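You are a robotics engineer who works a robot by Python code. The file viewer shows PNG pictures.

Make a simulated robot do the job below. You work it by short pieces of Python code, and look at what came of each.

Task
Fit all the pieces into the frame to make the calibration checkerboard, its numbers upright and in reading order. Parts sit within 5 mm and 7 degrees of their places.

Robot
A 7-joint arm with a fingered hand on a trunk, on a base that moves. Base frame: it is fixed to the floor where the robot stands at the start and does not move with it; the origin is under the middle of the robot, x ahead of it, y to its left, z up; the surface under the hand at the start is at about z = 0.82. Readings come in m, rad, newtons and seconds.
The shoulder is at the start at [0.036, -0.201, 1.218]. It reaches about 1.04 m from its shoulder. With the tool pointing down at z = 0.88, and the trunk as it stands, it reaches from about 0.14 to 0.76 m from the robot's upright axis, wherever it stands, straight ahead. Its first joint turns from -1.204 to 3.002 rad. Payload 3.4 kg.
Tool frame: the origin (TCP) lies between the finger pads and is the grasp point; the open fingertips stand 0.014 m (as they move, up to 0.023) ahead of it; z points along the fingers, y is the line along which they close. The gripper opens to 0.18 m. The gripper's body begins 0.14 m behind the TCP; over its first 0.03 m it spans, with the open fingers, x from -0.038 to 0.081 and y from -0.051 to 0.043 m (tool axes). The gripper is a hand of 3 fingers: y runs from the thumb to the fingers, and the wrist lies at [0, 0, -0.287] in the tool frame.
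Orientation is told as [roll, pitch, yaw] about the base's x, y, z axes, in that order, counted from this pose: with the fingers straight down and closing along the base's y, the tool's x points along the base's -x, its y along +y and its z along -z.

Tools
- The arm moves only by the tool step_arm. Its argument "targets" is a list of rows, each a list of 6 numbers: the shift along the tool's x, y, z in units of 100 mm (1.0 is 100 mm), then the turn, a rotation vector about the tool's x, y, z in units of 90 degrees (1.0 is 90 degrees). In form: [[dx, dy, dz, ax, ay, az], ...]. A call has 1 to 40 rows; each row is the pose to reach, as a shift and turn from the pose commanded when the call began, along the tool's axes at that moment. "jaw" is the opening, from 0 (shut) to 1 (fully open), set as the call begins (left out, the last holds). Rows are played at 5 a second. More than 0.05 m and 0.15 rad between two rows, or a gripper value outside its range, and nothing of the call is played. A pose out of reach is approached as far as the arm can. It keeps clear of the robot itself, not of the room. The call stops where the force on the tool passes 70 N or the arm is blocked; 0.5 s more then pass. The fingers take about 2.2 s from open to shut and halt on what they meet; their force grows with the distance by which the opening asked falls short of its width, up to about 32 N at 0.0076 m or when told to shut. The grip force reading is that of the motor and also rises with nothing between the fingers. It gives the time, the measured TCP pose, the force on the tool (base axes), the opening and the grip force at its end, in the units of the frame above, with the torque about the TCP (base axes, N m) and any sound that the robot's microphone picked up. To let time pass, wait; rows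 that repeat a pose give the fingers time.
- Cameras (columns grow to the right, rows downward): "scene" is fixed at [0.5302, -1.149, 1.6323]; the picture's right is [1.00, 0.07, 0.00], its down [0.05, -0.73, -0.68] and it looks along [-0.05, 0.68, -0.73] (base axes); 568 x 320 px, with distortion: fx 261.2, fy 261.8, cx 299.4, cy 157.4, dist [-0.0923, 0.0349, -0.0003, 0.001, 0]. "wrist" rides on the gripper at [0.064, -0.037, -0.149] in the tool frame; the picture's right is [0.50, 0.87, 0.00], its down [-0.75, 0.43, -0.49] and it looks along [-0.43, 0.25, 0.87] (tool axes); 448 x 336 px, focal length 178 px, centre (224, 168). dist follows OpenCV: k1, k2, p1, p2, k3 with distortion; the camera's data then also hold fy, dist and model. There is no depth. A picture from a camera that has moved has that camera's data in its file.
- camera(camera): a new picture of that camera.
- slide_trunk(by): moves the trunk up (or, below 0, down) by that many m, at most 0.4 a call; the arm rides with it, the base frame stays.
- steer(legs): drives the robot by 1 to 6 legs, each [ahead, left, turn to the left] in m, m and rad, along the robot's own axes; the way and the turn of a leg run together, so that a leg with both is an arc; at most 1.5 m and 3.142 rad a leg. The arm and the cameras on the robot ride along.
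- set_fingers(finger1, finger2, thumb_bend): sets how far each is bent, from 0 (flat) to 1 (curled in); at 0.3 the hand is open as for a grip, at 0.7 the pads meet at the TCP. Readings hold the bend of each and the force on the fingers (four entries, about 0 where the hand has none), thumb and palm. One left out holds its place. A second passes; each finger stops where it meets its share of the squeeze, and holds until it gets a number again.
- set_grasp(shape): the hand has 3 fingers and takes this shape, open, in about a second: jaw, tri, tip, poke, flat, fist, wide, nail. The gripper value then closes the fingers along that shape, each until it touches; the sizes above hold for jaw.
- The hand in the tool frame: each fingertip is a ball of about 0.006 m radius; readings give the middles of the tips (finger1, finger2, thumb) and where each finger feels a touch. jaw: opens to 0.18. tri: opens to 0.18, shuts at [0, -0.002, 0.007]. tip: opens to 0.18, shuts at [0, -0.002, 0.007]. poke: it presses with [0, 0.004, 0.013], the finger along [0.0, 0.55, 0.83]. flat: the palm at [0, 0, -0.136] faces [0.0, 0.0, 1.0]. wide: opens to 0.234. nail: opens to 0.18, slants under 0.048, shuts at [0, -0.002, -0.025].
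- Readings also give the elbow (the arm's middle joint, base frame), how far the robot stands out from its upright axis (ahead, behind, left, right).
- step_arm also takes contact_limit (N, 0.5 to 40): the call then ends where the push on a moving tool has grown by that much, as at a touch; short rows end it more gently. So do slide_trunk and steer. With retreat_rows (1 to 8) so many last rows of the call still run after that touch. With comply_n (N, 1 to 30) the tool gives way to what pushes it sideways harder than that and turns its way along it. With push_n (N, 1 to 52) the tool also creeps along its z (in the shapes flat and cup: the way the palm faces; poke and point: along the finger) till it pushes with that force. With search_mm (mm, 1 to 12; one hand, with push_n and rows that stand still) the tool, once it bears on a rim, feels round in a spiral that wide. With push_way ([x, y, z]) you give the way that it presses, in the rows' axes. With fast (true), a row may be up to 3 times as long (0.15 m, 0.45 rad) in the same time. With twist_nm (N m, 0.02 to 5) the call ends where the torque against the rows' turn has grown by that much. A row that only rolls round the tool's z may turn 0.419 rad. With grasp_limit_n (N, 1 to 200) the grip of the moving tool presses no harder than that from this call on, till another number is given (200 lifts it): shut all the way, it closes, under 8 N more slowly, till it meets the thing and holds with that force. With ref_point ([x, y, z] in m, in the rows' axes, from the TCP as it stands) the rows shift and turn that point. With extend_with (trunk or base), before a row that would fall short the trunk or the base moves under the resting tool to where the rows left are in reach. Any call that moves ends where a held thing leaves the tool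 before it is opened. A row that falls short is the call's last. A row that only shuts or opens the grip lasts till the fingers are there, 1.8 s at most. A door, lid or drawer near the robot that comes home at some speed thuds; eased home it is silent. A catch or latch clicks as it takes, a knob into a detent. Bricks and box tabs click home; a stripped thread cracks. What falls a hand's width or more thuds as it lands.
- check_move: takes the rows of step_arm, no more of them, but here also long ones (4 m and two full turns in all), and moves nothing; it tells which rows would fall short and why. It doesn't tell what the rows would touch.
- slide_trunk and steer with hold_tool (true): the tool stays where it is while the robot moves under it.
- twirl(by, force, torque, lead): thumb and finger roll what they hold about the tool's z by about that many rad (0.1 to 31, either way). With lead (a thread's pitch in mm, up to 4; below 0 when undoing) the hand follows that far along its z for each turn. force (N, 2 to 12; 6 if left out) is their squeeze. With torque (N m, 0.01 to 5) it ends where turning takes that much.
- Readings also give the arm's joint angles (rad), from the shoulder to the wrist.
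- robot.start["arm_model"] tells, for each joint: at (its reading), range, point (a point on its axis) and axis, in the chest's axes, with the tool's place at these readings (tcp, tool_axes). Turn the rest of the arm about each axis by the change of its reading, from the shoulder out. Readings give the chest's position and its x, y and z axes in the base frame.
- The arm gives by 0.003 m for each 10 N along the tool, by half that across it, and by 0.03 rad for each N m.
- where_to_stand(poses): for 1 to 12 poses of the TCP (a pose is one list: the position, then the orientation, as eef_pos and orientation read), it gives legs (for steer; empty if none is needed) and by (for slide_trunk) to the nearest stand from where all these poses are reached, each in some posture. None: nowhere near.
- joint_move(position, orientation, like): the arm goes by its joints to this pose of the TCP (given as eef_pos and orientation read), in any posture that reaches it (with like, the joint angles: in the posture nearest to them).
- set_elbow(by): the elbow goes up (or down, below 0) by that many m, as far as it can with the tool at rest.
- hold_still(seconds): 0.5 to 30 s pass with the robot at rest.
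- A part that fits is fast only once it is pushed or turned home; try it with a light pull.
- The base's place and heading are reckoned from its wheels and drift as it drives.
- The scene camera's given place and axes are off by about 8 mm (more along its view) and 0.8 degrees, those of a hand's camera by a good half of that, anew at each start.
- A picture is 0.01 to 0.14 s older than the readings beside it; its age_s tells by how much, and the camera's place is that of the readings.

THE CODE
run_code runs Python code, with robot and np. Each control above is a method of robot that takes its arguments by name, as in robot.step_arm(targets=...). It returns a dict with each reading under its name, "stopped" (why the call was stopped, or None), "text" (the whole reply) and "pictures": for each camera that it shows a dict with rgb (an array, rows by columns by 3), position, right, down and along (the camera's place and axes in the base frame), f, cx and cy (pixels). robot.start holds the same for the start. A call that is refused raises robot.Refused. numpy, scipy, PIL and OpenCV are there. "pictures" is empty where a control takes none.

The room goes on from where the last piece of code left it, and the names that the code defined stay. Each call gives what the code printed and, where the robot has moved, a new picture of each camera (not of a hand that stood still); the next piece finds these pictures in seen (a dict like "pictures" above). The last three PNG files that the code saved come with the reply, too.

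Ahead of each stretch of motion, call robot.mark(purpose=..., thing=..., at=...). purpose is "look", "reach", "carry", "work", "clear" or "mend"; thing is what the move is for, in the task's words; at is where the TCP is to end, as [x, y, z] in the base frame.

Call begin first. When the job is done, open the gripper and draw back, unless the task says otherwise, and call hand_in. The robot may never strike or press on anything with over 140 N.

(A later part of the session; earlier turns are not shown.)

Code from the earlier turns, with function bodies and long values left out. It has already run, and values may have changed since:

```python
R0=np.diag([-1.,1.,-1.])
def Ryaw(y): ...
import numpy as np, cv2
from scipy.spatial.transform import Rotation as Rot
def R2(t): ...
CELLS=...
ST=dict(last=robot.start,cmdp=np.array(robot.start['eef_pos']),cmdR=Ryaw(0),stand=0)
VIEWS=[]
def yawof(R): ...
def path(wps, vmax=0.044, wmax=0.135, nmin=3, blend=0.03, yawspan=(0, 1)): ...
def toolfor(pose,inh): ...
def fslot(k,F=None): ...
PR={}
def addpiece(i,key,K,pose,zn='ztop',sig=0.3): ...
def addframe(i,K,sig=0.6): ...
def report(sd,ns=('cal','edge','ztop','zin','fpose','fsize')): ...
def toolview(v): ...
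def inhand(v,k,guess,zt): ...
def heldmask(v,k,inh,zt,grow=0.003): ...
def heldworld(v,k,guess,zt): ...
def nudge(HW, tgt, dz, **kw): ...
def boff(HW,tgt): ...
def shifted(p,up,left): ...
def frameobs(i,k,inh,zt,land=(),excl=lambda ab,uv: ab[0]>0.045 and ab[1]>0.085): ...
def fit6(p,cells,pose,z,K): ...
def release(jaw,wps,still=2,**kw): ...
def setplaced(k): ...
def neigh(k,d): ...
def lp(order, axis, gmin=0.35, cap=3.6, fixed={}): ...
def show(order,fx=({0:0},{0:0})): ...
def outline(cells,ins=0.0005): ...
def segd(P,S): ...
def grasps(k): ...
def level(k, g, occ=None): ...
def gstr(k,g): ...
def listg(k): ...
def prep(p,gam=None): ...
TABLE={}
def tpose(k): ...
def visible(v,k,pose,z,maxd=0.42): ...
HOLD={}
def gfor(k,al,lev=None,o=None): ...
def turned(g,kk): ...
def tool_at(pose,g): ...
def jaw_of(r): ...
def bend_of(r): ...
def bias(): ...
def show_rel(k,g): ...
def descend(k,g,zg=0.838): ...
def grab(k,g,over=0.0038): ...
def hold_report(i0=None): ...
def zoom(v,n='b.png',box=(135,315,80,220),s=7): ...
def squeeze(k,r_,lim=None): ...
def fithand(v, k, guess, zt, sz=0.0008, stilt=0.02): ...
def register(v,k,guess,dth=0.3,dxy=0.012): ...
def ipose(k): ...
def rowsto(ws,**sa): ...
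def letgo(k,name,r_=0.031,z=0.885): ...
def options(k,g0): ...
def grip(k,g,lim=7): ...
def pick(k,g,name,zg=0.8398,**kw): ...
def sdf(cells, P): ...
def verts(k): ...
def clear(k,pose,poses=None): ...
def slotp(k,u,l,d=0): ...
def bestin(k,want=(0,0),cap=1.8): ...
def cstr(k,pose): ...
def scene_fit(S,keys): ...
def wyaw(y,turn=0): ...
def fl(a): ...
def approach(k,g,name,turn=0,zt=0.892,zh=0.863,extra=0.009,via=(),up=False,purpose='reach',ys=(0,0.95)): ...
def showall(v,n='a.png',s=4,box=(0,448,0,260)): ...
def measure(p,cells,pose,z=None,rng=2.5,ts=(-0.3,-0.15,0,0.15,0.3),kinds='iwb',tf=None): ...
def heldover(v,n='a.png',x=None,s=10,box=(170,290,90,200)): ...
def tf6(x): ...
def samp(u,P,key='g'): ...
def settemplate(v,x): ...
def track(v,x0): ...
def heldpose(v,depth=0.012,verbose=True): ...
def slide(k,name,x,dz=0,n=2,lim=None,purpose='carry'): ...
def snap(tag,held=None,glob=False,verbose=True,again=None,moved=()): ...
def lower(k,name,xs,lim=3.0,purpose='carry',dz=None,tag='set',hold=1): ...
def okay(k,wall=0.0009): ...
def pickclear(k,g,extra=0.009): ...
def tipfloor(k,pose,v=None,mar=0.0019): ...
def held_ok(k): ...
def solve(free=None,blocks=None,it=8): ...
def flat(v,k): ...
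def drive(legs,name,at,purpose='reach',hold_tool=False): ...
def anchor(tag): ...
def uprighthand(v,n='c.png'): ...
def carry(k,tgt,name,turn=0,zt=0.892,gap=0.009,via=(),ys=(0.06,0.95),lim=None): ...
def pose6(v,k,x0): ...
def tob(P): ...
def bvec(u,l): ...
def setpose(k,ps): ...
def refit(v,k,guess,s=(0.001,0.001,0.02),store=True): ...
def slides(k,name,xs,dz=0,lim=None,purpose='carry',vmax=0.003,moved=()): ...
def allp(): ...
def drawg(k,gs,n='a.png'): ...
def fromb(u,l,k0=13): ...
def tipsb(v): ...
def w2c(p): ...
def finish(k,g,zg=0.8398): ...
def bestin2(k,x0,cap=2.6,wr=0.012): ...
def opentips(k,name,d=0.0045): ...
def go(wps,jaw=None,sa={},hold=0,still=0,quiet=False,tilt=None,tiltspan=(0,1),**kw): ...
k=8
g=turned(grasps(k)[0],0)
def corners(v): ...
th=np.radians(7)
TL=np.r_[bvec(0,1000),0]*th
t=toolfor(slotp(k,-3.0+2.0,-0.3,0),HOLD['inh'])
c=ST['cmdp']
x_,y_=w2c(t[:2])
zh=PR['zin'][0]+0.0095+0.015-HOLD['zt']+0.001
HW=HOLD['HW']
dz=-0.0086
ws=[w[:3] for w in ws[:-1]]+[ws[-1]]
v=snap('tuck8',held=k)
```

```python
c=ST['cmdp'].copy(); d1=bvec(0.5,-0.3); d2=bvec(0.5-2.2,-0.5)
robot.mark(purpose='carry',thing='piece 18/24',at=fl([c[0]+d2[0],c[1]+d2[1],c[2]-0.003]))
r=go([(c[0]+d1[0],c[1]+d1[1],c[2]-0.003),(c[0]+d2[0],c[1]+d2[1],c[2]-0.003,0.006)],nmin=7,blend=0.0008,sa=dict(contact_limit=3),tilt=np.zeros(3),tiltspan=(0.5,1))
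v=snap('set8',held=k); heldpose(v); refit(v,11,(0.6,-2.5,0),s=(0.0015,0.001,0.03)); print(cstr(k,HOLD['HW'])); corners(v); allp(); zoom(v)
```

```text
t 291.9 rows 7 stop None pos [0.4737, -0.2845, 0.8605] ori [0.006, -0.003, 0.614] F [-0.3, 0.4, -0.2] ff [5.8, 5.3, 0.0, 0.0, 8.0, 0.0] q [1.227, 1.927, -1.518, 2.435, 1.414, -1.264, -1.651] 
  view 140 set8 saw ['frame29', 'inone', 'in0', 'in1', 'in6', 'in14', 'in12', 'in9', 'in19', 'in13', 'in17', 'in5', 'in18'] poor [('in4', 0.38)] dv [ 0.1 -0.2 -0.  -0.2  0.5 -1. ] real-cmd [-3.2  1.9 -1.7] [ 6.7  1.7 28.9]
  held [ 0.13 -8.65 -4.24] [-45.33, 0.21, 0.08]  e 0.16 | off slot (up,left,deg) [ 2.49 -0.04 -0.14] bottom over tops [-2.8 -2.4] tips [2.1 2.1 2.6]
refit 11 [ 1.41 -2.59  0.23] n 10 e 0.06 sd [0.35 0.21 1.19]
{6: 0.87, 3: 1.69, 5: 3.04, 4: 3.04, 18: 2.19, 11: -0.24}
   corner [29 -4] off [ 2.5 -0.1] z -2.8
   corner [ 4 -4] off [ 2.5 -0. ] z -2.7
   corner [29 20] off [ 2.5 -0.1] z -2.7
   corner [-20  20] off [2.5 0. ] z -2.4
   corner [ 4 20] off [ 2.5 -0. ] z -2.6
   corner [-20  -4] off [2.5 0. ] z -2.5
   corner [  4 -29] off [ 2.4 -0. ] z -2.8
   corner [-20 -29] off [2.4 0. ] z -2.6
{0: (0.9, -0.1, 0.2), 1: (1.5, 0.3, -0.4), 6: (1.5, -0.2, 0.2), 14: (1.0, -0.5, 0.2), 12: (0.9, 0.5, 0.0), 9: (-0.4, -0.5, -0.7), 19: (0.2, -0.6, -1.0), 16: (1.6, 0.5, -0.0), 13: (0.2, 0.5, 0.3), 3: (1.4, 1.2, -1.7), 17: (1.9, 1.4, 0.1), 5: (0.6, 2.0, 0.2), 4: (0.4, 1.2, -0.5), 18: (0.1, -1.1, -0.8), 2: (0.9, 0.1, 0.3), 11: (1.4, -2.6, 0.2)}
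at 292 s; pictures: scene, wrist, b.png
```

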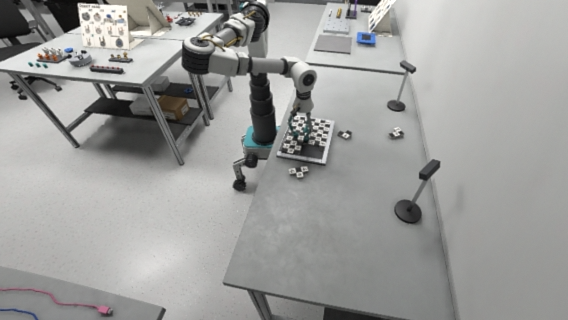

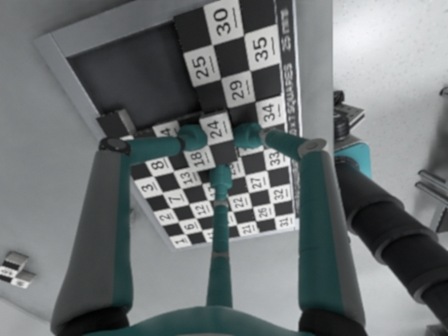

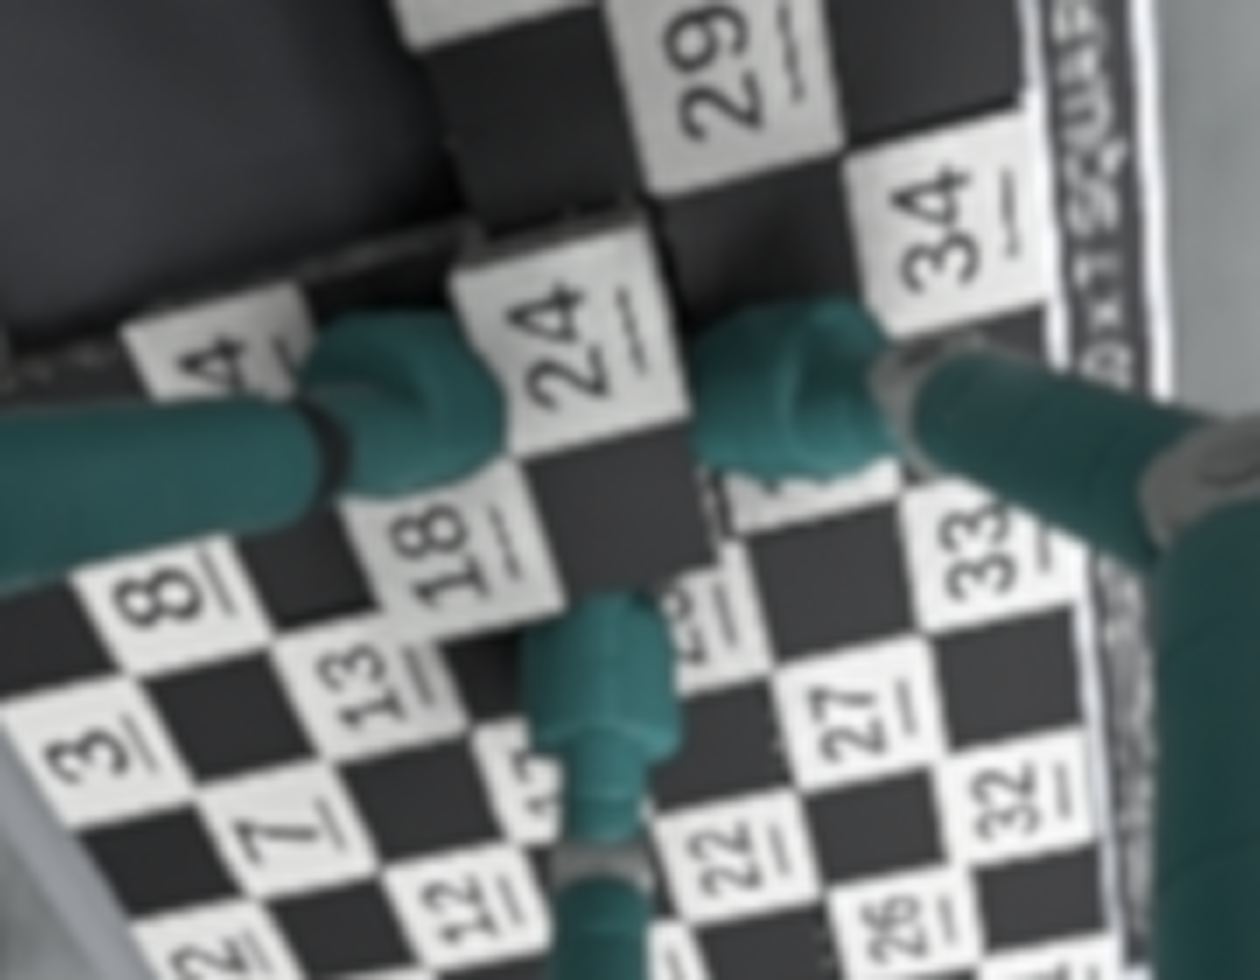

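```python
if okay(k): v=opentips(k,'piece 18/24'); print(flat(v,k)); allp(); showall(v,s=7,box=(110,330,40,230))
listg(10); options(10,grasps(10)[0]); print(tpose(10))
```

```text
t 292.9 opened [18.8 19.  19.5] [25.7 25.  24.2] [0.1, 0.0, 0.0, 0.1, 0.0, 0.1] None 
  view 141 after8 saw ['frame29', 'inone', 'in0', 'in1', 'in6', 'in14', 'in12', 'in19', 'in13', 'in17', 'in5', 'in18', 'in8'] poor [('in9', 0.3), ('in4', 0.47)] dv [ 0.4 -0.2  0.1  0.3 -0.8 -1.1] real-cmd [-2.9  1.8 -1.3] [ 7.1 -1.1 28.4]
   now 8 [ 1.81 -2.   -1.12]
  before [ 2.49 -0.04 -0.14] after [ 1.81 -2.   -1.12] {6: 3.35, 3: 4.11, 5: 4.65, 4: 2.48, 18: 0.42, 11: 0.09}
flat 8: dz -0.9 tilt [-0.2  0.2] e 0.08/0.04 n 30
{0: (0.9, -0.1, 0.2), 1: (1.5, 0.3, -0.4), 6: (1.5, -0.2, 0.2), 14: (1.0, -0.5, 0.2), 12: (0.9, 0.5, 0.0), 9: (-0.4, -0.5, -0.7), 19: (0.2, -0.6, -1.0), 16: (1.6, 0.5, -0.0), 13: (0.2, 0.5, 0.3), 3: (1.4, 1.2, -1.7), 17: (1.9, 1.4, 0.0), 5: (0.6, 2.0, 0.2), 4: (0.4, 1.2, -0.5), 18: (0.1, -1.1, -0.8), 2: (0.9, 0.1, 0.3), 11: (1.4, -2.6, 0.2), 8: (1.8, -2.0, -1.1)}
10 al 75 o [6. 6.] r [20.8 20.  20. ] ob [ 5. 15. 15.] cd 20 m 6 q 1.6 lev [0, 2, 2]
10 al 90 o [1. 8.] r [19.6 20.  24.4] ob [ 5. 30.  0.] cd 12 m 4 q 3.7 lev [0, 2, 2]
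10 al 60 o [8. 1.] r [19.6 24.4 20. ] ob [ 5.  0. 30.] cd 12 m 4 q 3.7 lev [0, 2, 2]
 kk -1 pick yaw -170 place yaw -54 turn1 156 turn2 116
 kk 0 pick yaw -50 place yaw 66 turn1 -84 turn2 116
 kk 1 pick yaw 70 place yaw -174 turn1 36 turn2 116
[ 0.66705321 -0.23175229 -2.1754333 ]
at 293 s; pictures: scene, wrist, a.png
```

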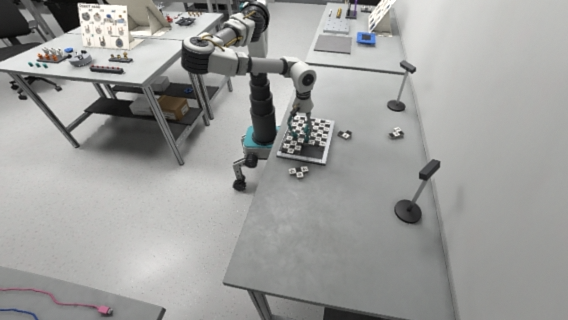

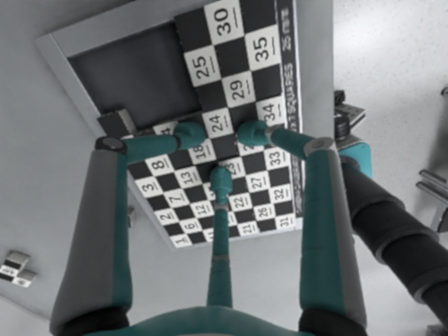

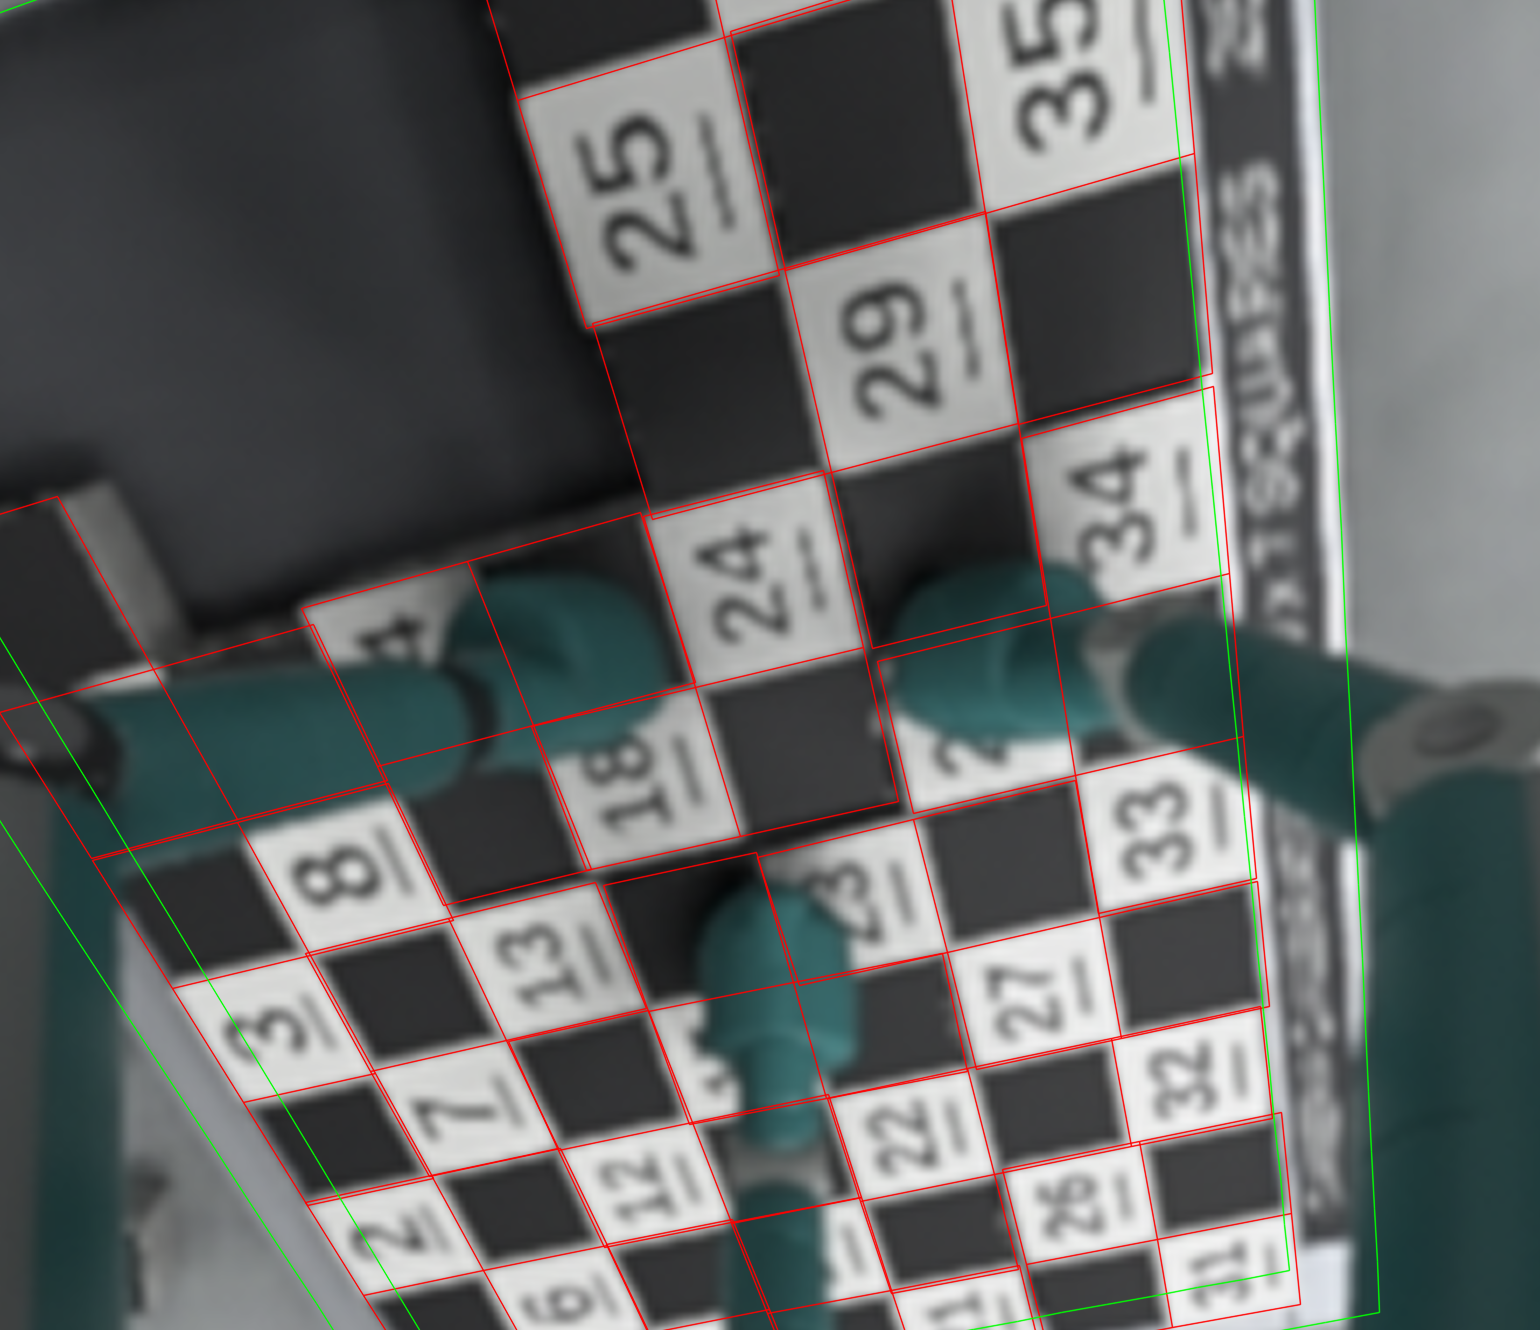

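```python
k=10; g=turned(grasps(k)[0],0); print(pickclear(k,g),g['rr'],gstr(k,g))
v=pick(k,g,'piece 9',up=True)
if k in TABLE and VIEWS[-1]['tag'].startswith('down'): v=finish(k,g)
if held_ok(k): uprighthand(v)
```

```text
{} [0.0208 0.02   0.02  ] al 75 o [6. 6.] r [20.8 20.  20. ] ob [ 5. 15. 15.] cd 20 m 6 q 1.6 lev [0, 2, 2]
t 296.5 rows 16 stop None pos [0.6706, -0.2482, 0.864] ori [0.006, 0.005, -0.885] F [-0.2, -0.2, 0.9] ff [0.1, 0.1, 0.0, 0.1, 0.0, 0.1] q [1.232, 1.396, -1.321, 2.019, 1.452, -1.475, -0.07] 
  view 142 hover10 saw [7, 10, 'frame12', 'inone', 'in0', 'in6', 'in12', 'in2'] poor [] dv [ 0.3 -0.8 -0.5  0.8  1.6 -0.3] real-cmd [-3.1  6.4 -0.9] [ 7.2 -1.2 25.9]
  tool off grasp pose mm [0.1 0.3] deg -0.1 z 0.8634
t 297.8 rows 4 stop None pos [0.6704, -0.2487, 0.8393] ori [0.006, 0.005, -0.885] F [0.9, 0.3, -0.4] ff [0.0, 0.0, 0.0, 0.0, 0.1, 0.0] q [1.29, 1.395, -1.442, 2.009, 1.431, -1.412, -0.066] 
  view 143 down10 saw [7, 10, 'inone', 'in0', 'in12', 'in2'] poor [] dv [ 0.2  0.1  0.1  0.8  0.3 -0.5] real-cmd [-3.7  6.6 -1.6] [ 7.2 -1.4 24. ]
  tool off grasp pose mm [-0.6  0.2] deg -0.1 z 0.8391
t 298.8 grip 7.3 [6.1, 5.3, 0.1, 0.0, 6.0, 0.1] open 0.0281 tips [[0.0171, 0.0116, 0.0075], [-0.0166, 0.01, 0.0065], [-0.0003, -0.0182, 0.0073]] touch [[0.0152, 0.0088, 0.0065], [-0.0143, 0.0095, 0.0068], [0.0012, -0.0149, 0.0071]] r [20.7 19.4 18.2] F [-0.7, 0.3, 0.0]
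  view 144 grip10 saw [7, 'inone', 'in0', 'in12', 'in2'] poor [] dv [ 0.2  0.1 -0.1  0.8  0.3 -0.5] real-cmd [-3.7  6.6 -1.8] [ 7.2 -1.6 24.1]
  in hand [-7.23  5.21] -73.84 e 0.079 | 6dof [-7.11  5.26 -4.52] [-73.69  -1.12   0.44] 0.055 zt -4.1 n 29 moved [-0.4  0.7  1.1]
  held [-7.12  5.13 -4.27] [-73.56, -0.59, 0.36] [1.42 0.56] e 0.08 | off slot (up,left,deg) [ 123.29  133.05 -114.18] bottom over tops [-24.6 -23.6] tips [-20.2 -19.2 -20. ]
at 299 s; pictures: scene, wrist, c.png
```

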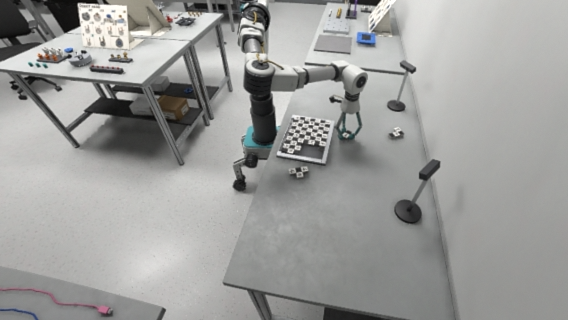

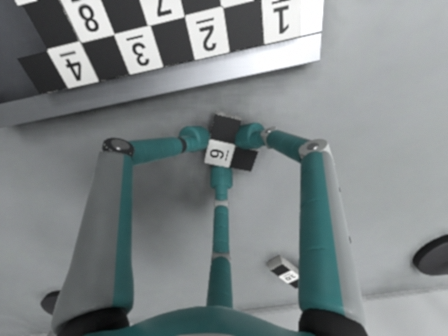

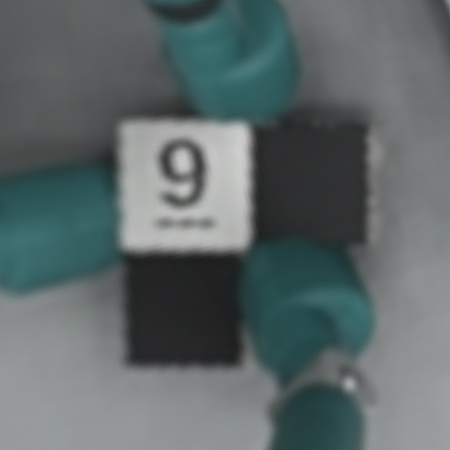

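```python
print(cstr(k,slotp(k,-2.5,-6,0)))
v=carry(k,slotp(k,-2.5,-6,0),'piece 9',gap=0.007); showall(v,s=7,box=(110,330,40,230)); allp()
```

```text
{2: 4.24, 11: 4.38}
t 303.2 rows 20 stop None pos [0.5308, -0.3526, 0.8683] ori [0.005, -0.003, 1.111] F [0.0, 0.5, -0.7] ff [7.8, 5.2, 0.0, 0.1, 5.8, 0.1] q [1.253, 1.817, -1.44, 2.166, 1.517, -1.335, -2.325] 
  view 145 carry10 saw ['frame29', 'inone', 'in0', 'in6', 'in14', 'in12', 'in19', 'in3', 'in17', 'in5', 'in4', 'in8'] poor [('in13', 0.32), ('in18', 0.03)] dv [ 0.1  0.3 -0.1 -0.2  0.8  0.7] real-cmd [-1.2  1.8 -1.8] [ 5.6  2.8 28.2]
  held [-7.24  5.1  -4.11] [-72.94, -0.56, 1.49]  e 0.06 | off slot (up,left,deg) [-1.82 -6.48  0.86] bottom over tops [5.  7.4] tips [10.3 11.  10.2]
  gaps {2: 3.66, 11: 4.99} [[0.018, 0.0106, 0.0072], [-0.0166, 0.01, 0.0065], [-0.0003, -0.0182, 0.0073]]
{0: (0.9, -0.1, 0.1), 1: (1.5, 0.3, -0.4), 6: (1.5, -0.2, 0.2), 14: (1.0, -0.5, 0.2), 12: (1.0, 0.6, 0.1), 9: (-0.4, -0.5, -0.7), 19: (0.2, -0.6, -1.0), 16: (1.6, 0.5, -0.0), 13: (0.2, 0.5, 0.3), 3: (1.4, 1.2, -1.7), 17: (1.9, 1.4, 0.0), 5: (0.6, 2.0, 0.2), 4: (0.4, 1.2, -0.5), 18: (0.1, -1.1, -0.8), 2: (0.7, 0.1, 0.2), 11: (1.4, -2.6, 0.2), 8: (1.8, -2.0, -1.1)}
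at 303 s; pictures: scene, wrist, a.png
```

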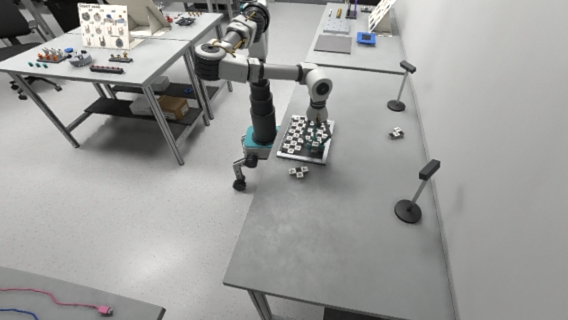

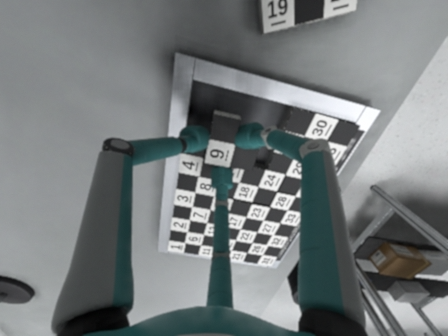

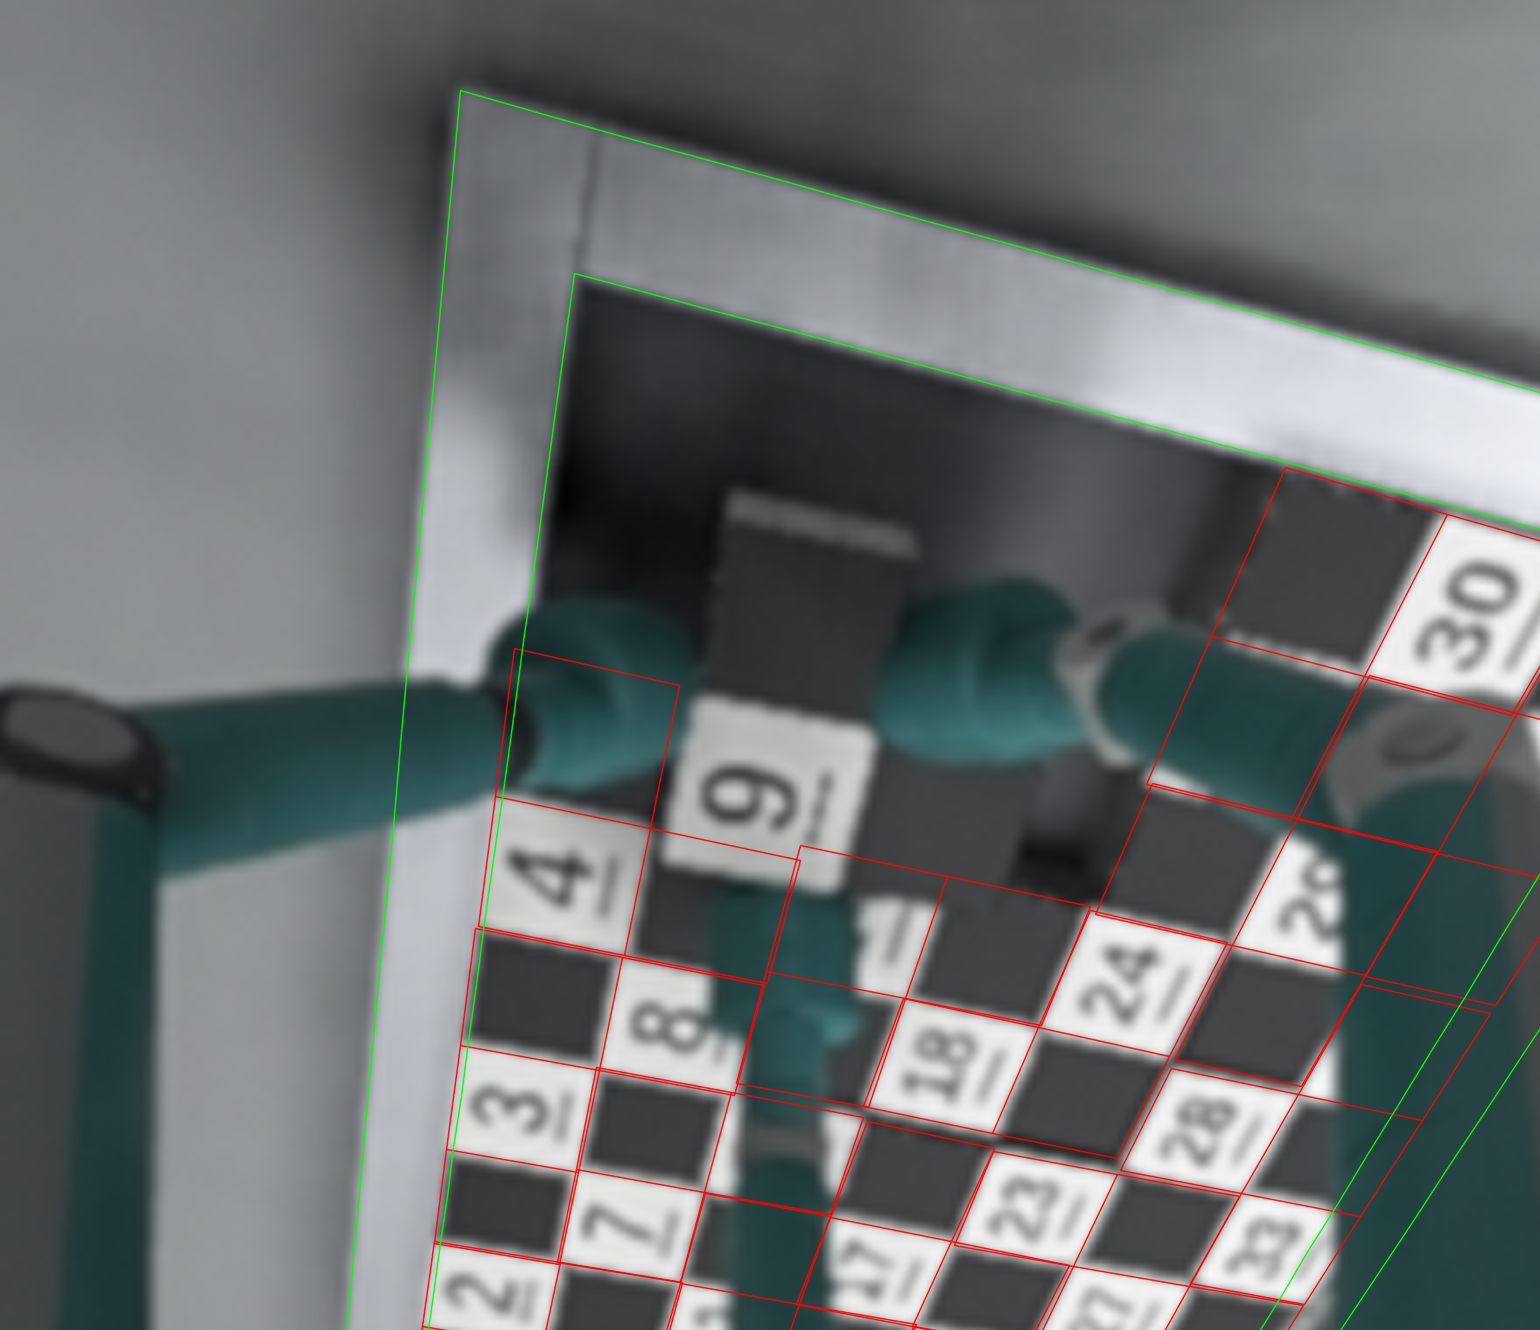

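```python
corners(v)
v=lower(k,'piece 9',[(-1.8,-6.3,0),(0.9,0.6,0)],dz=0.0087,lim=3.0); corners(v)
refit(v,11,(1.4,0,0)); allp(); showall(v,s=7,box=(110,330,40,230))
```

```text
corner [20 -4] off [-1.8 -6.1] z 5.6
   corner [20 20] off [-2.2 -6.1] z 6.1
   corner [-29  20] off [-2.2 -6.9] z 7.4
   corner [-29  -4] off [-1.8 -6.9] z 6.8
   corner [-4 20] off [-2.2 -6.5] z 6.8
   corner [-4 -4] off [-1.8 -6.5] z 6.2
   corner [ 20 -29] off [-1.5 -6.1] z 5.0
   corner [ -4 -29] off [-1.5 -6.5] z 5.7
t 305.0 rows 7 stop None pos [0.534, -0.3458, 0.861] ori [0.006, -0.004, 1.104] F [0.5, -0.1, -0.2] ff [7.9, 5.4, 0.0, 0.1, 5.6, 0.0] q [1.241, 1.801, -1.449, 2.169, 1.501, -1.319, -2.293] 
  view 146 set10 saw ['frame29', 'inone', 'in0', 'in6', 'in12', 'in19', 'in13', 'in3', 'in17', 'in5', 'in4', 'in8'] poor [('in14', 0.36)] dv [ 0.  -0.6  0.  -1.  -0.6 -1.5] real-cmd [-1.6  1.9 -1.3] [ 5.4  2.7 33.7]
   now 8 [ 1.85 -1.46  0.27]
  held [-7.14  5.28 -4.08] [-73.21, 0.02, 1.61]  e 0.07 | off slot (up,left,deg) [0.28 0.62 0.05] bottom over tops [-2.9 -0.8] tips [2.1 2.9 2.1]
  gaps {2: 0.4, 11: -2.2}
   corner [20 -4] off [0.2 0.7] z -2.6
   corner [20 20] off [0.2 0.7] z -2.3
   corner [-29  20] off [0.2 0.6] z -0.8
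   corner [-29  -4] off [0.2 0.6] z -1.1
   corner [-4 20] off [0.2 0.7] z -1.5
   corner [-4 -4] off [0.2 0.7] z -1.8
   corner [ 20 -29] off [0.2 0.7] z -2.9
   corner [ -4 -29] off [0.2 0.7] z -2.2
refit 11 [ 1.58 -0.69  0.07] n 4 e 0.02 sd [0.16 0.27 1.05]
{0: (0.9, -0.1, 0.1), 1: (1.5, 0.3, -0.4), 6: (1.5, -0.1, 0.2), 14: (1.0, -0.5, 0.2), 12: (1.0, 0.6, 0.1), 9: (-0.4, -0.5, -0.7), 19: (0.2, -0.6, -1.0), 16: (1.6, 0.5, -0.0), 13: (0.2, 0.5, 0.3), 3: (1.4, 1.2, -1.7), 17: (1.9, 1.4, 0.0), 5: (0.6, 2.0, 0.2), 4: (0.4, 1.2, -0.5), 18: (0.1, -1.1, -0.8), 2: (0.7, 0.1, 0.2), 11: (1.6, -0.7, 0.1), 8: (1.8, -1.5, 0.3)}
at 305 s; pictures: scene, wrist, a.png
```

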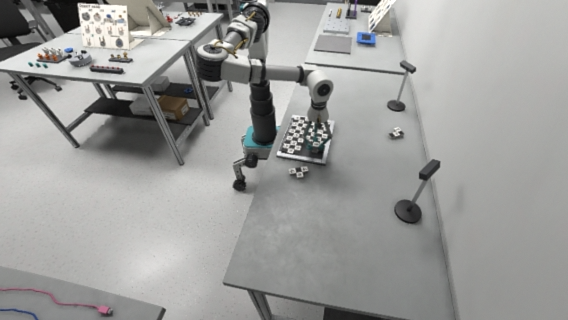

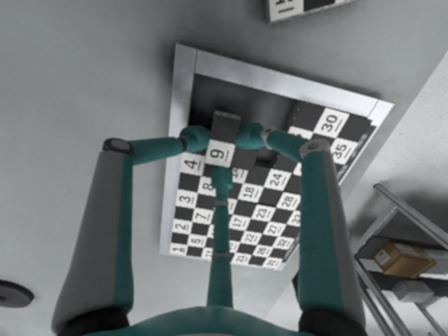

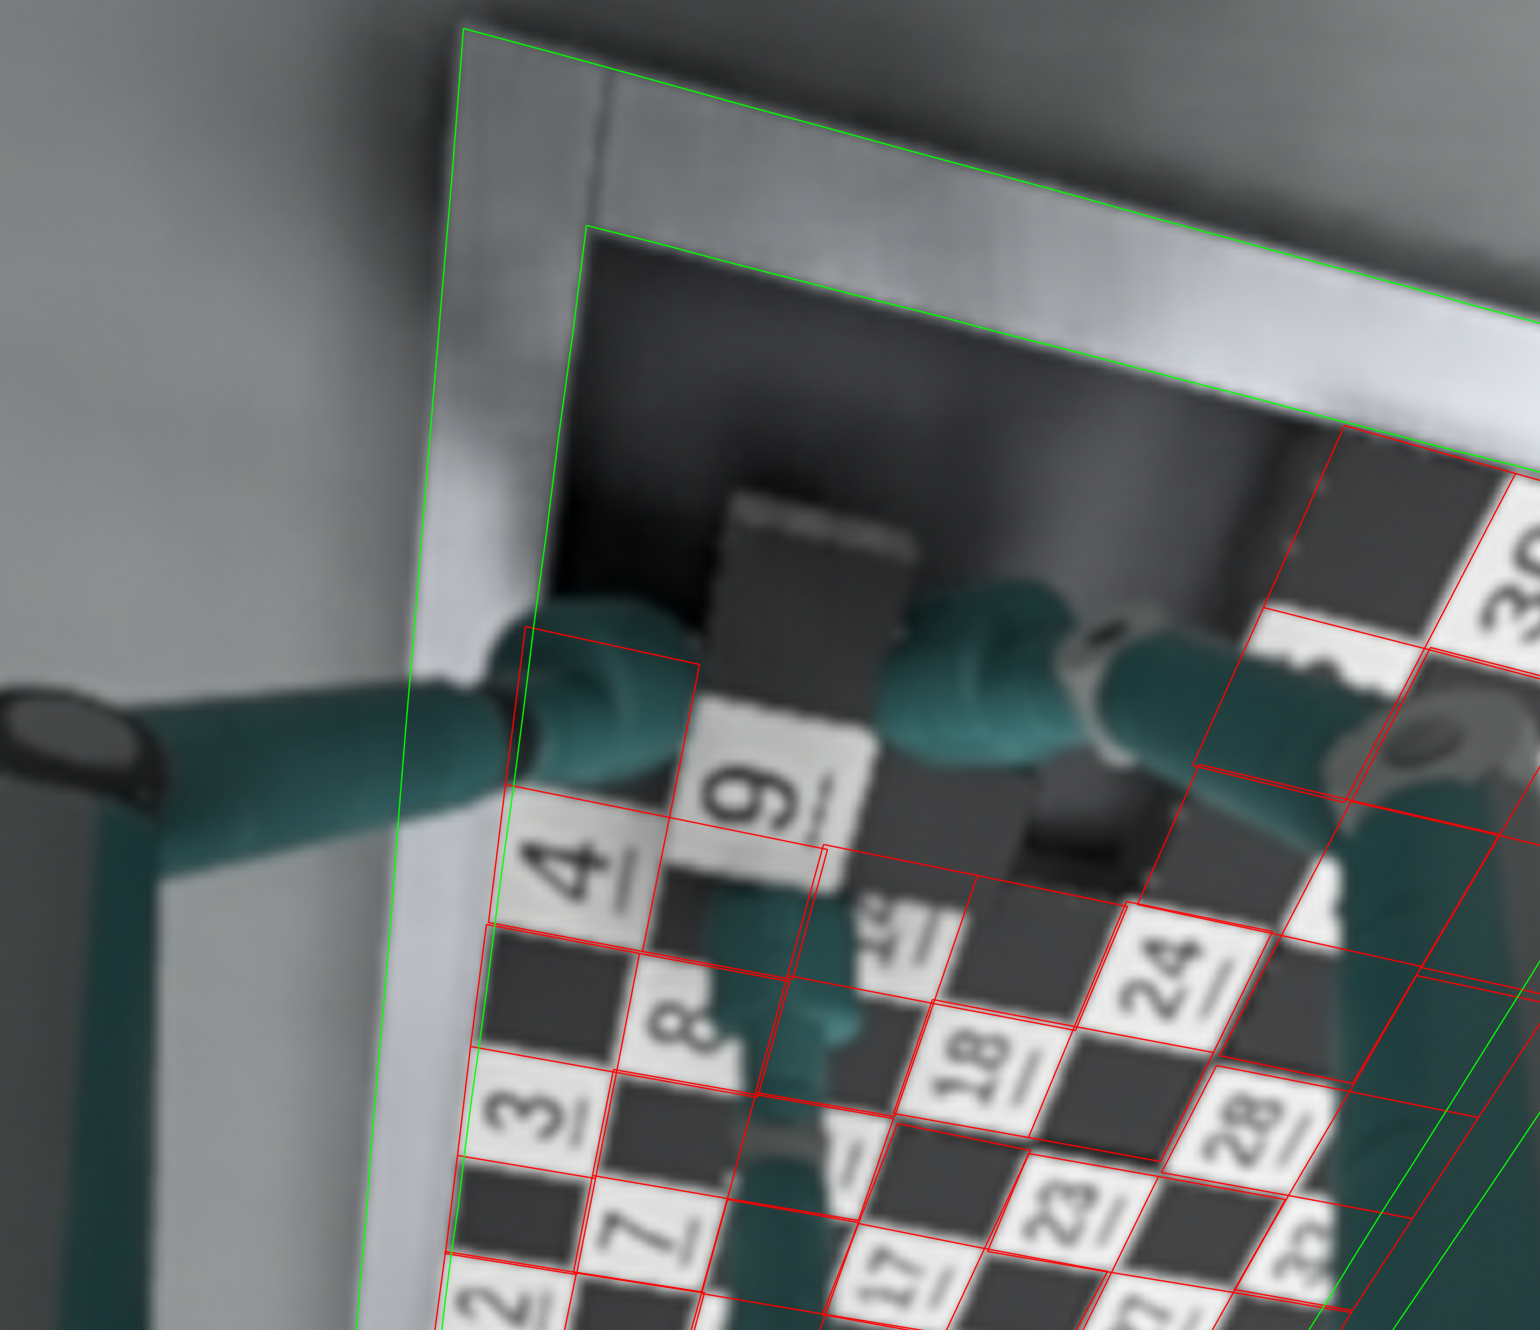

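```python
v=slides(k,'piece 9',[(1.3,0.4,0)],dz=-0.0006); corners(v)
if ST['last']['stopped'] is None and HOLD['zbmax']<PR['zin'][0]-0.0005:
    v=opentips(k,'piece 9'); print(flat(v,k)); allp(); showall(v,s=7,box=(110,330,40,230))
    listg(15); options(15,grasps(15)[0]); print(tpose(15)); bestin2(15,(0.5,-4,0),2.0)
```

```text
t 305.8 rows 3 stop None pos [0.5357, -0.3461, 0.8606] ori [0.006, -0.004, 1.104] F [-0.4, 0.2, 0.5] ff [8.1, 5.5, 0.0, 0.0, 5.6, 0.1] q [1.239, 1.798, -1.449, 2.168, 1.499, -1.318, -2.292] 
  view 147 slide10 saw ['frame29', 'inone', 'in0', 'in6', 'in12', 'in19', 'in13', 'in3', 'in17', 'in5', 'in8'] poor [('in14', 0.46), ('in11', 9)] dv [-0.3  0.6 -0.2 -0.8 -0.2 -0.1] real-cmd [-1.7  2.9 -1.6] [ 5.8  2.6 34.8]
   now 8 [ 1.85 -1.01  0.81]
  held [-7.12  5.3  -4.12] [-73.17, -0.03, 1.82]  e 0.07 | off slot (up,left,deg) [1.05 1.41 0.09] bottom over tops [-4.  -1.6] tips [1.9 2.  1.2]
  gaps {2: -0.39, 11: -1.07}
   corner [20 -4] off [0.9 1.5] z -3.6
   corner [20 20] off [0.9 1.5] z -3.2
   corner [-29  20] off [0.9 1.4] z -1.6
   corner [-29  -4] off [1.  1.4] z -1.9
   corner [-4 20] off [0.9 1.4] z -2.4
   corner [-4 -4] off [1.  1.4] z -2.8
   corner [ 20 -29] off [1.  1.5] z -4.0
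   corner [ -4 -29] off [1.  1.5] z -3.1
t 306.7 opened [20.7 19.4 18.2] [26.7 25.3 23.8] [0.0, 0.0, 0.0, 0.0, 0.0, 0.0] None 
  view 148 after10 saw ['frame29', 'inone', 'in0', 'in6', 'in12', 'in19', 'in13', 'in3', 'in17', 'in5', 'in11', 'in8', 'in10'] poor [('in14', 0.43)] dv [-0.3  0.5 -0.2 -0.9 -0.4 -0.2] real-cmd [-1.6  2.8 -1.5] [ 5.7  2.2 34.7]
   now 11 [1.19 0.09 1.01]
   now 10 [-0.2  -0.04 -0.87]
  before [1.05 1.41 0.09] after [-0.2  -0.04 -0.87] {2: 1.01, 11: 0.6}
flat 10: dz -0.6 tilt [ 0.7 -0. ] e 0.09/0.08 n 22
{0: (0.9, -0.1, 0.0), 1: (1.5, 0.3, -0.4), 6: (1.5, -0.1, 0.2), 14: (1.0, -0.5, 0.2), 12: (0.9, 0.6, 0.1), 9: (-0.4, -0.5, -0.7), 19: (0.2, -0.6, -1.0), 16: (1.6, 0.5, -0.0), 13: (0.2, 0.5, 0.3), 3: (1.4, 1.2, -1.7), 17: (1.9, 1.4, 0.0), 5: (0.6, 2.0, 0.2), 4: (0.4, 1.2, -0.5), 18: (0.1, -1.1, -0.8), 2: (0.7, 0.1, 0.2), 11: (1.2, 0.1, 1.0), 8: (1.8, -1.0, 0.8), 10: (-0.2, -0.0, -0.9)}
15 al 30 o [1. 0.] r [24.4 19.6 19.6] ob [0. 5. 5.] cd 20 m 10 q 0.5 lev [2, 2, 0]
15 al 15 o [-12.  -6.] r [11.6 32.8 37.2] ob [15.  5. 15.] cd 8 m 7 q 13.0 lev [2, 2, 1]
15 al 45 o [-12.   6.] r [11.6 37.2 32.8] ob [15. 15.  5.] cd 8 m 7 q 13.0 lev [2, 2, 0]
 kk -1 pick yaw -164 place yaw -99 turn1 134 turn2 65
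 kk 0 pick yaw -44 place yaw 21 turn1 -106 turn2 65
 kk 1 pick yaw 76 place yaw 141 turn1 14 turn2 65
[ 0.46965537 -0.47293022 -1.28612327]
  best way in [ 0.02 -0.76 -0.83] {'R': 0.52, 19: 0.5, 18: 1.34, 11: 1.1, 8: 0.54, 10: 0.51}
at 307 s; pictures: scene, wrist, a.png
```

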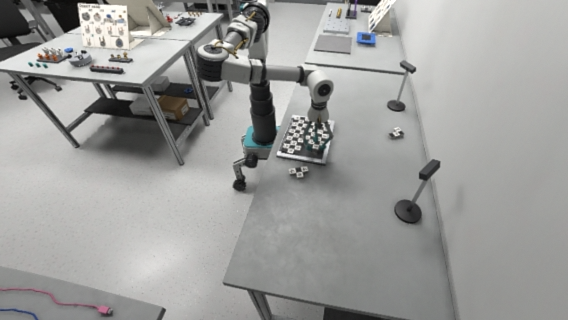

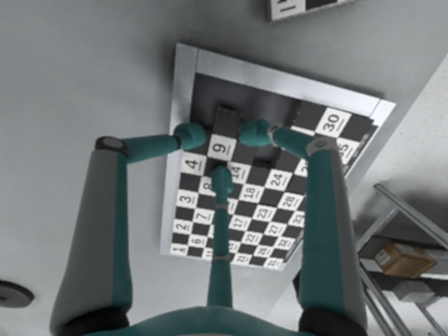

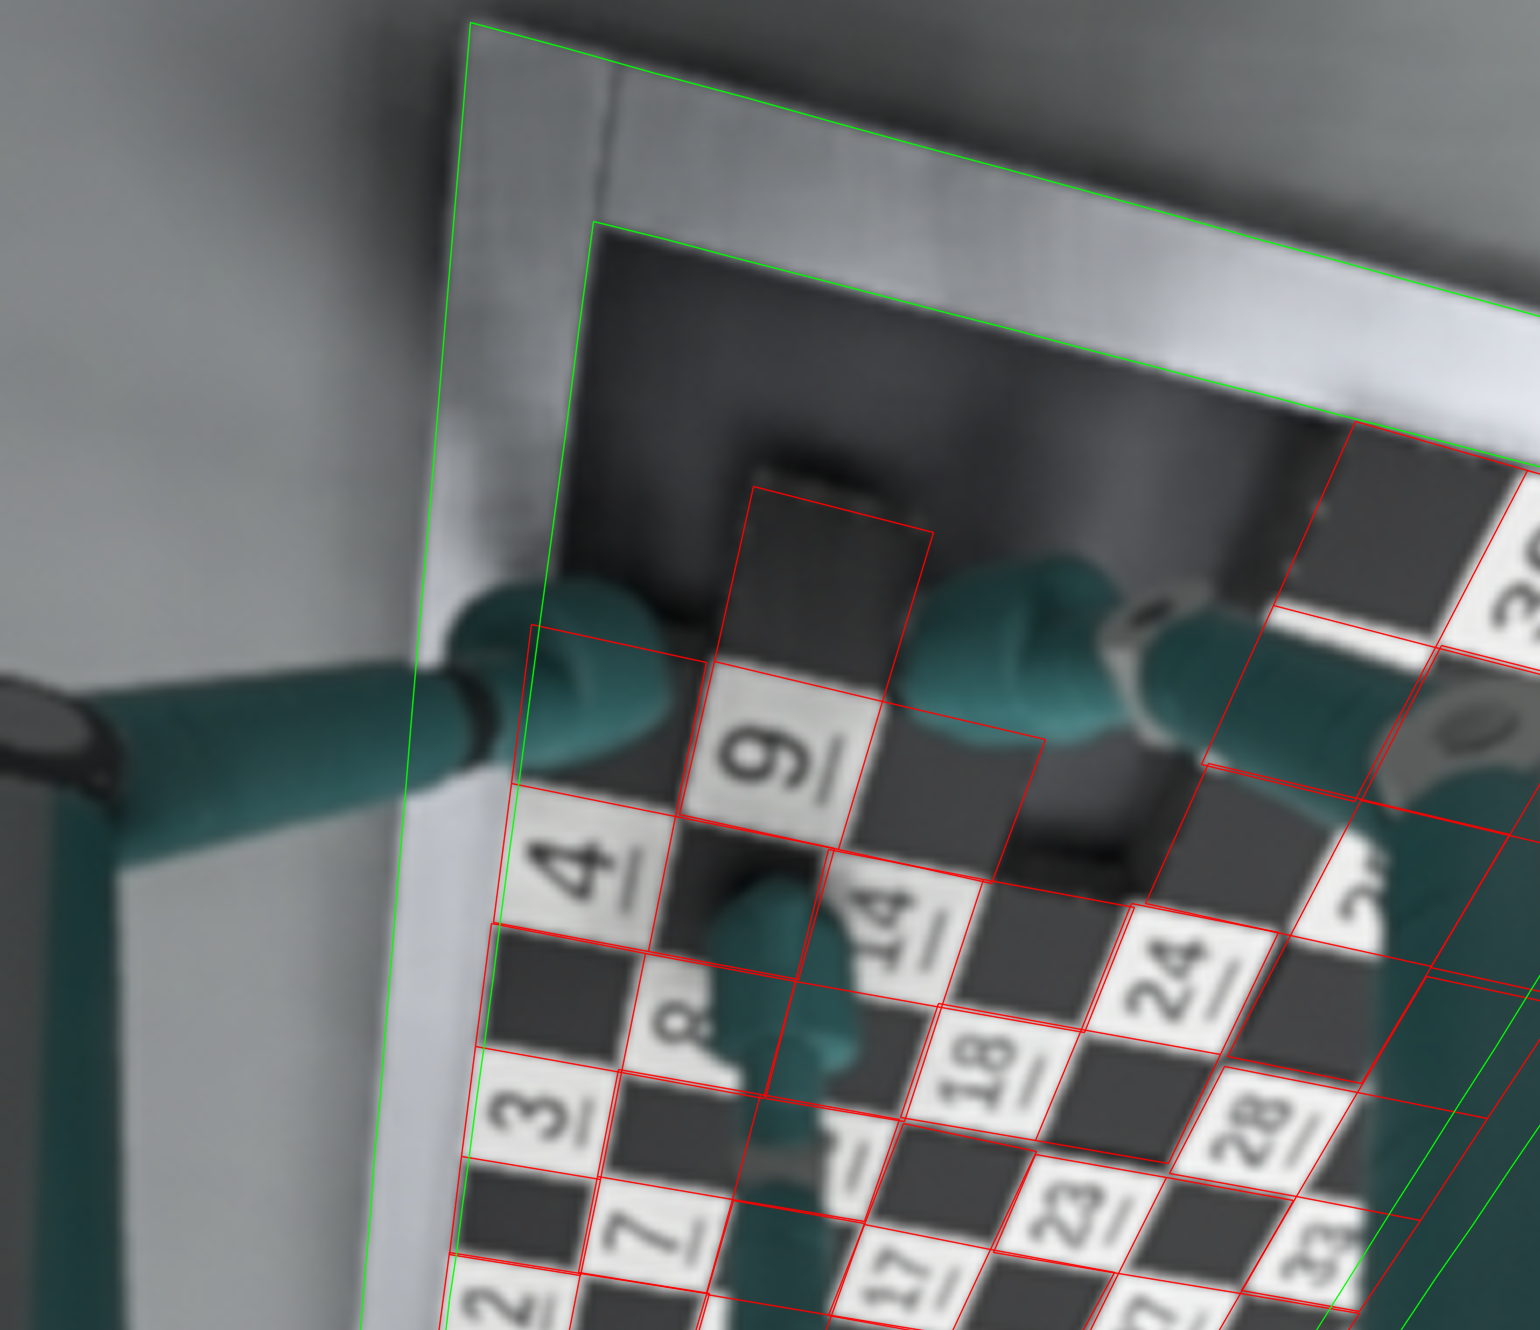

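```python
k=15; g=turned(grasps(k)[0],0); print(pickclear(k,g),g['rr'],gstr(k,g))
v=pick(k,g,'piece 15/19/20',up=True,extra=0.007)
if k in TABLE and VIEWS[-1]['tag'].startswith('down'): v=finish(k,g)
if held_ok(k): uprighthand(v)
```

```text
{} [0.0244 0.0196 0.0196] al 30 o [1. 0.] r [24.4 19.6 19.6] ob [0. 5. 5.] cd 20 m 10 q 0.5 lev [2, 2, 0]
t 310.8 rows 19 stop None pos [0.4713, -0.4806, 0.862] ori [0.005, 0.003, -0.784] F [0.2, -0.7, -0.6] ff [0.0, 0.0, 0.0, 0.0, 0.0, 0.1] q [1.244, 1.929, -1.492, 1.901, 1.607, -1.265, -0.817] 
  view 149 hover15 saw [15, 'frame13', 'in6', 'in12', 'in9', 'in19', 'in18', 'in11', 'in8'] poor [] dv [ 0.1 -0.7  0.5 -0.8  0.2 -2. ] real-cmd [ 2.2  0.7 -2.8] [ 4.6 -2.3 27.4]
  tool off grasp pose mm [ 2.1 -0.8] deg -0.4 z 0.8617
t 311.9 rows 4 stop None pos [0.4698, -0.479, 0.8398] ori [0.008, 0.005, -0.776] F [0.6, 0.3, 0.8] ff [0.1, 0.0, 0.0, 0.0, 0.1, 0.0] q [1.225, 1.916, -1.532, 1.895, 1.593, -1.208, -0.822] 
  view 150 down15 saw [15, 'in12', 'in9', 'in19', 'in18', 'in2', 'in11', 'in8'] poor [] dv [-0.6 -0.   0.2 -1.5  0.4 -0.3] real-cmd [ 2.4  1.2 -2.1] [ 6.2 -1.2 29.6]
  tool off grasp pose mm [0.2 0.5] deg 0.1 z 0.8405
t 313.3 grip 7.4 [7.2, 5.2, 0.0, 0.0, 5.7, 0.0] open 0.0298 tips [[0.0202, 0.0127, 0.0067], [-0.0168, 0.0087, 0.0074], [0.0001, -0.0197, 0.0069]] touch [[0.016, 0.0104, 0.0067], [-0.0137, 0.0086, 0.0074], [0.0007, -0.0154, 0.0072]] r [23.9 18.9 19.7] F [0.1, 0.0, 0.4]
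  view 151 grip15 saw ['in12', 'in9', 'in19', 'in18', 'in2', 'in11', 'in8'] poor [] dv [-0.6  0.1 -0.3 -0.1 -0.6 -0.6] real-cmd [ 2.6  1.5 -2.8] [ 7.5 -2.3 29.4]
  in hand [-0.3   0.31] -30.62 e 0.179 | 6dof [-0.76  0.24 -4.52] [-31.07  -1.05  -1.62] 0.049 zt -5.5 n 43 moved [ 0.4  0.3 -0.5]
  held [-0.68  0.26 -4.71] [-31.0, -1.07, -1.38] [0.16] e 0.05 | off slot (up,left,deg) [   2.15 -120.22  -65.42] bottom over tops [-24.4 -23. ] tips [-18.5 -19.2 -18.7]
at 313 s; pictures: scene, wrist, c.png
```

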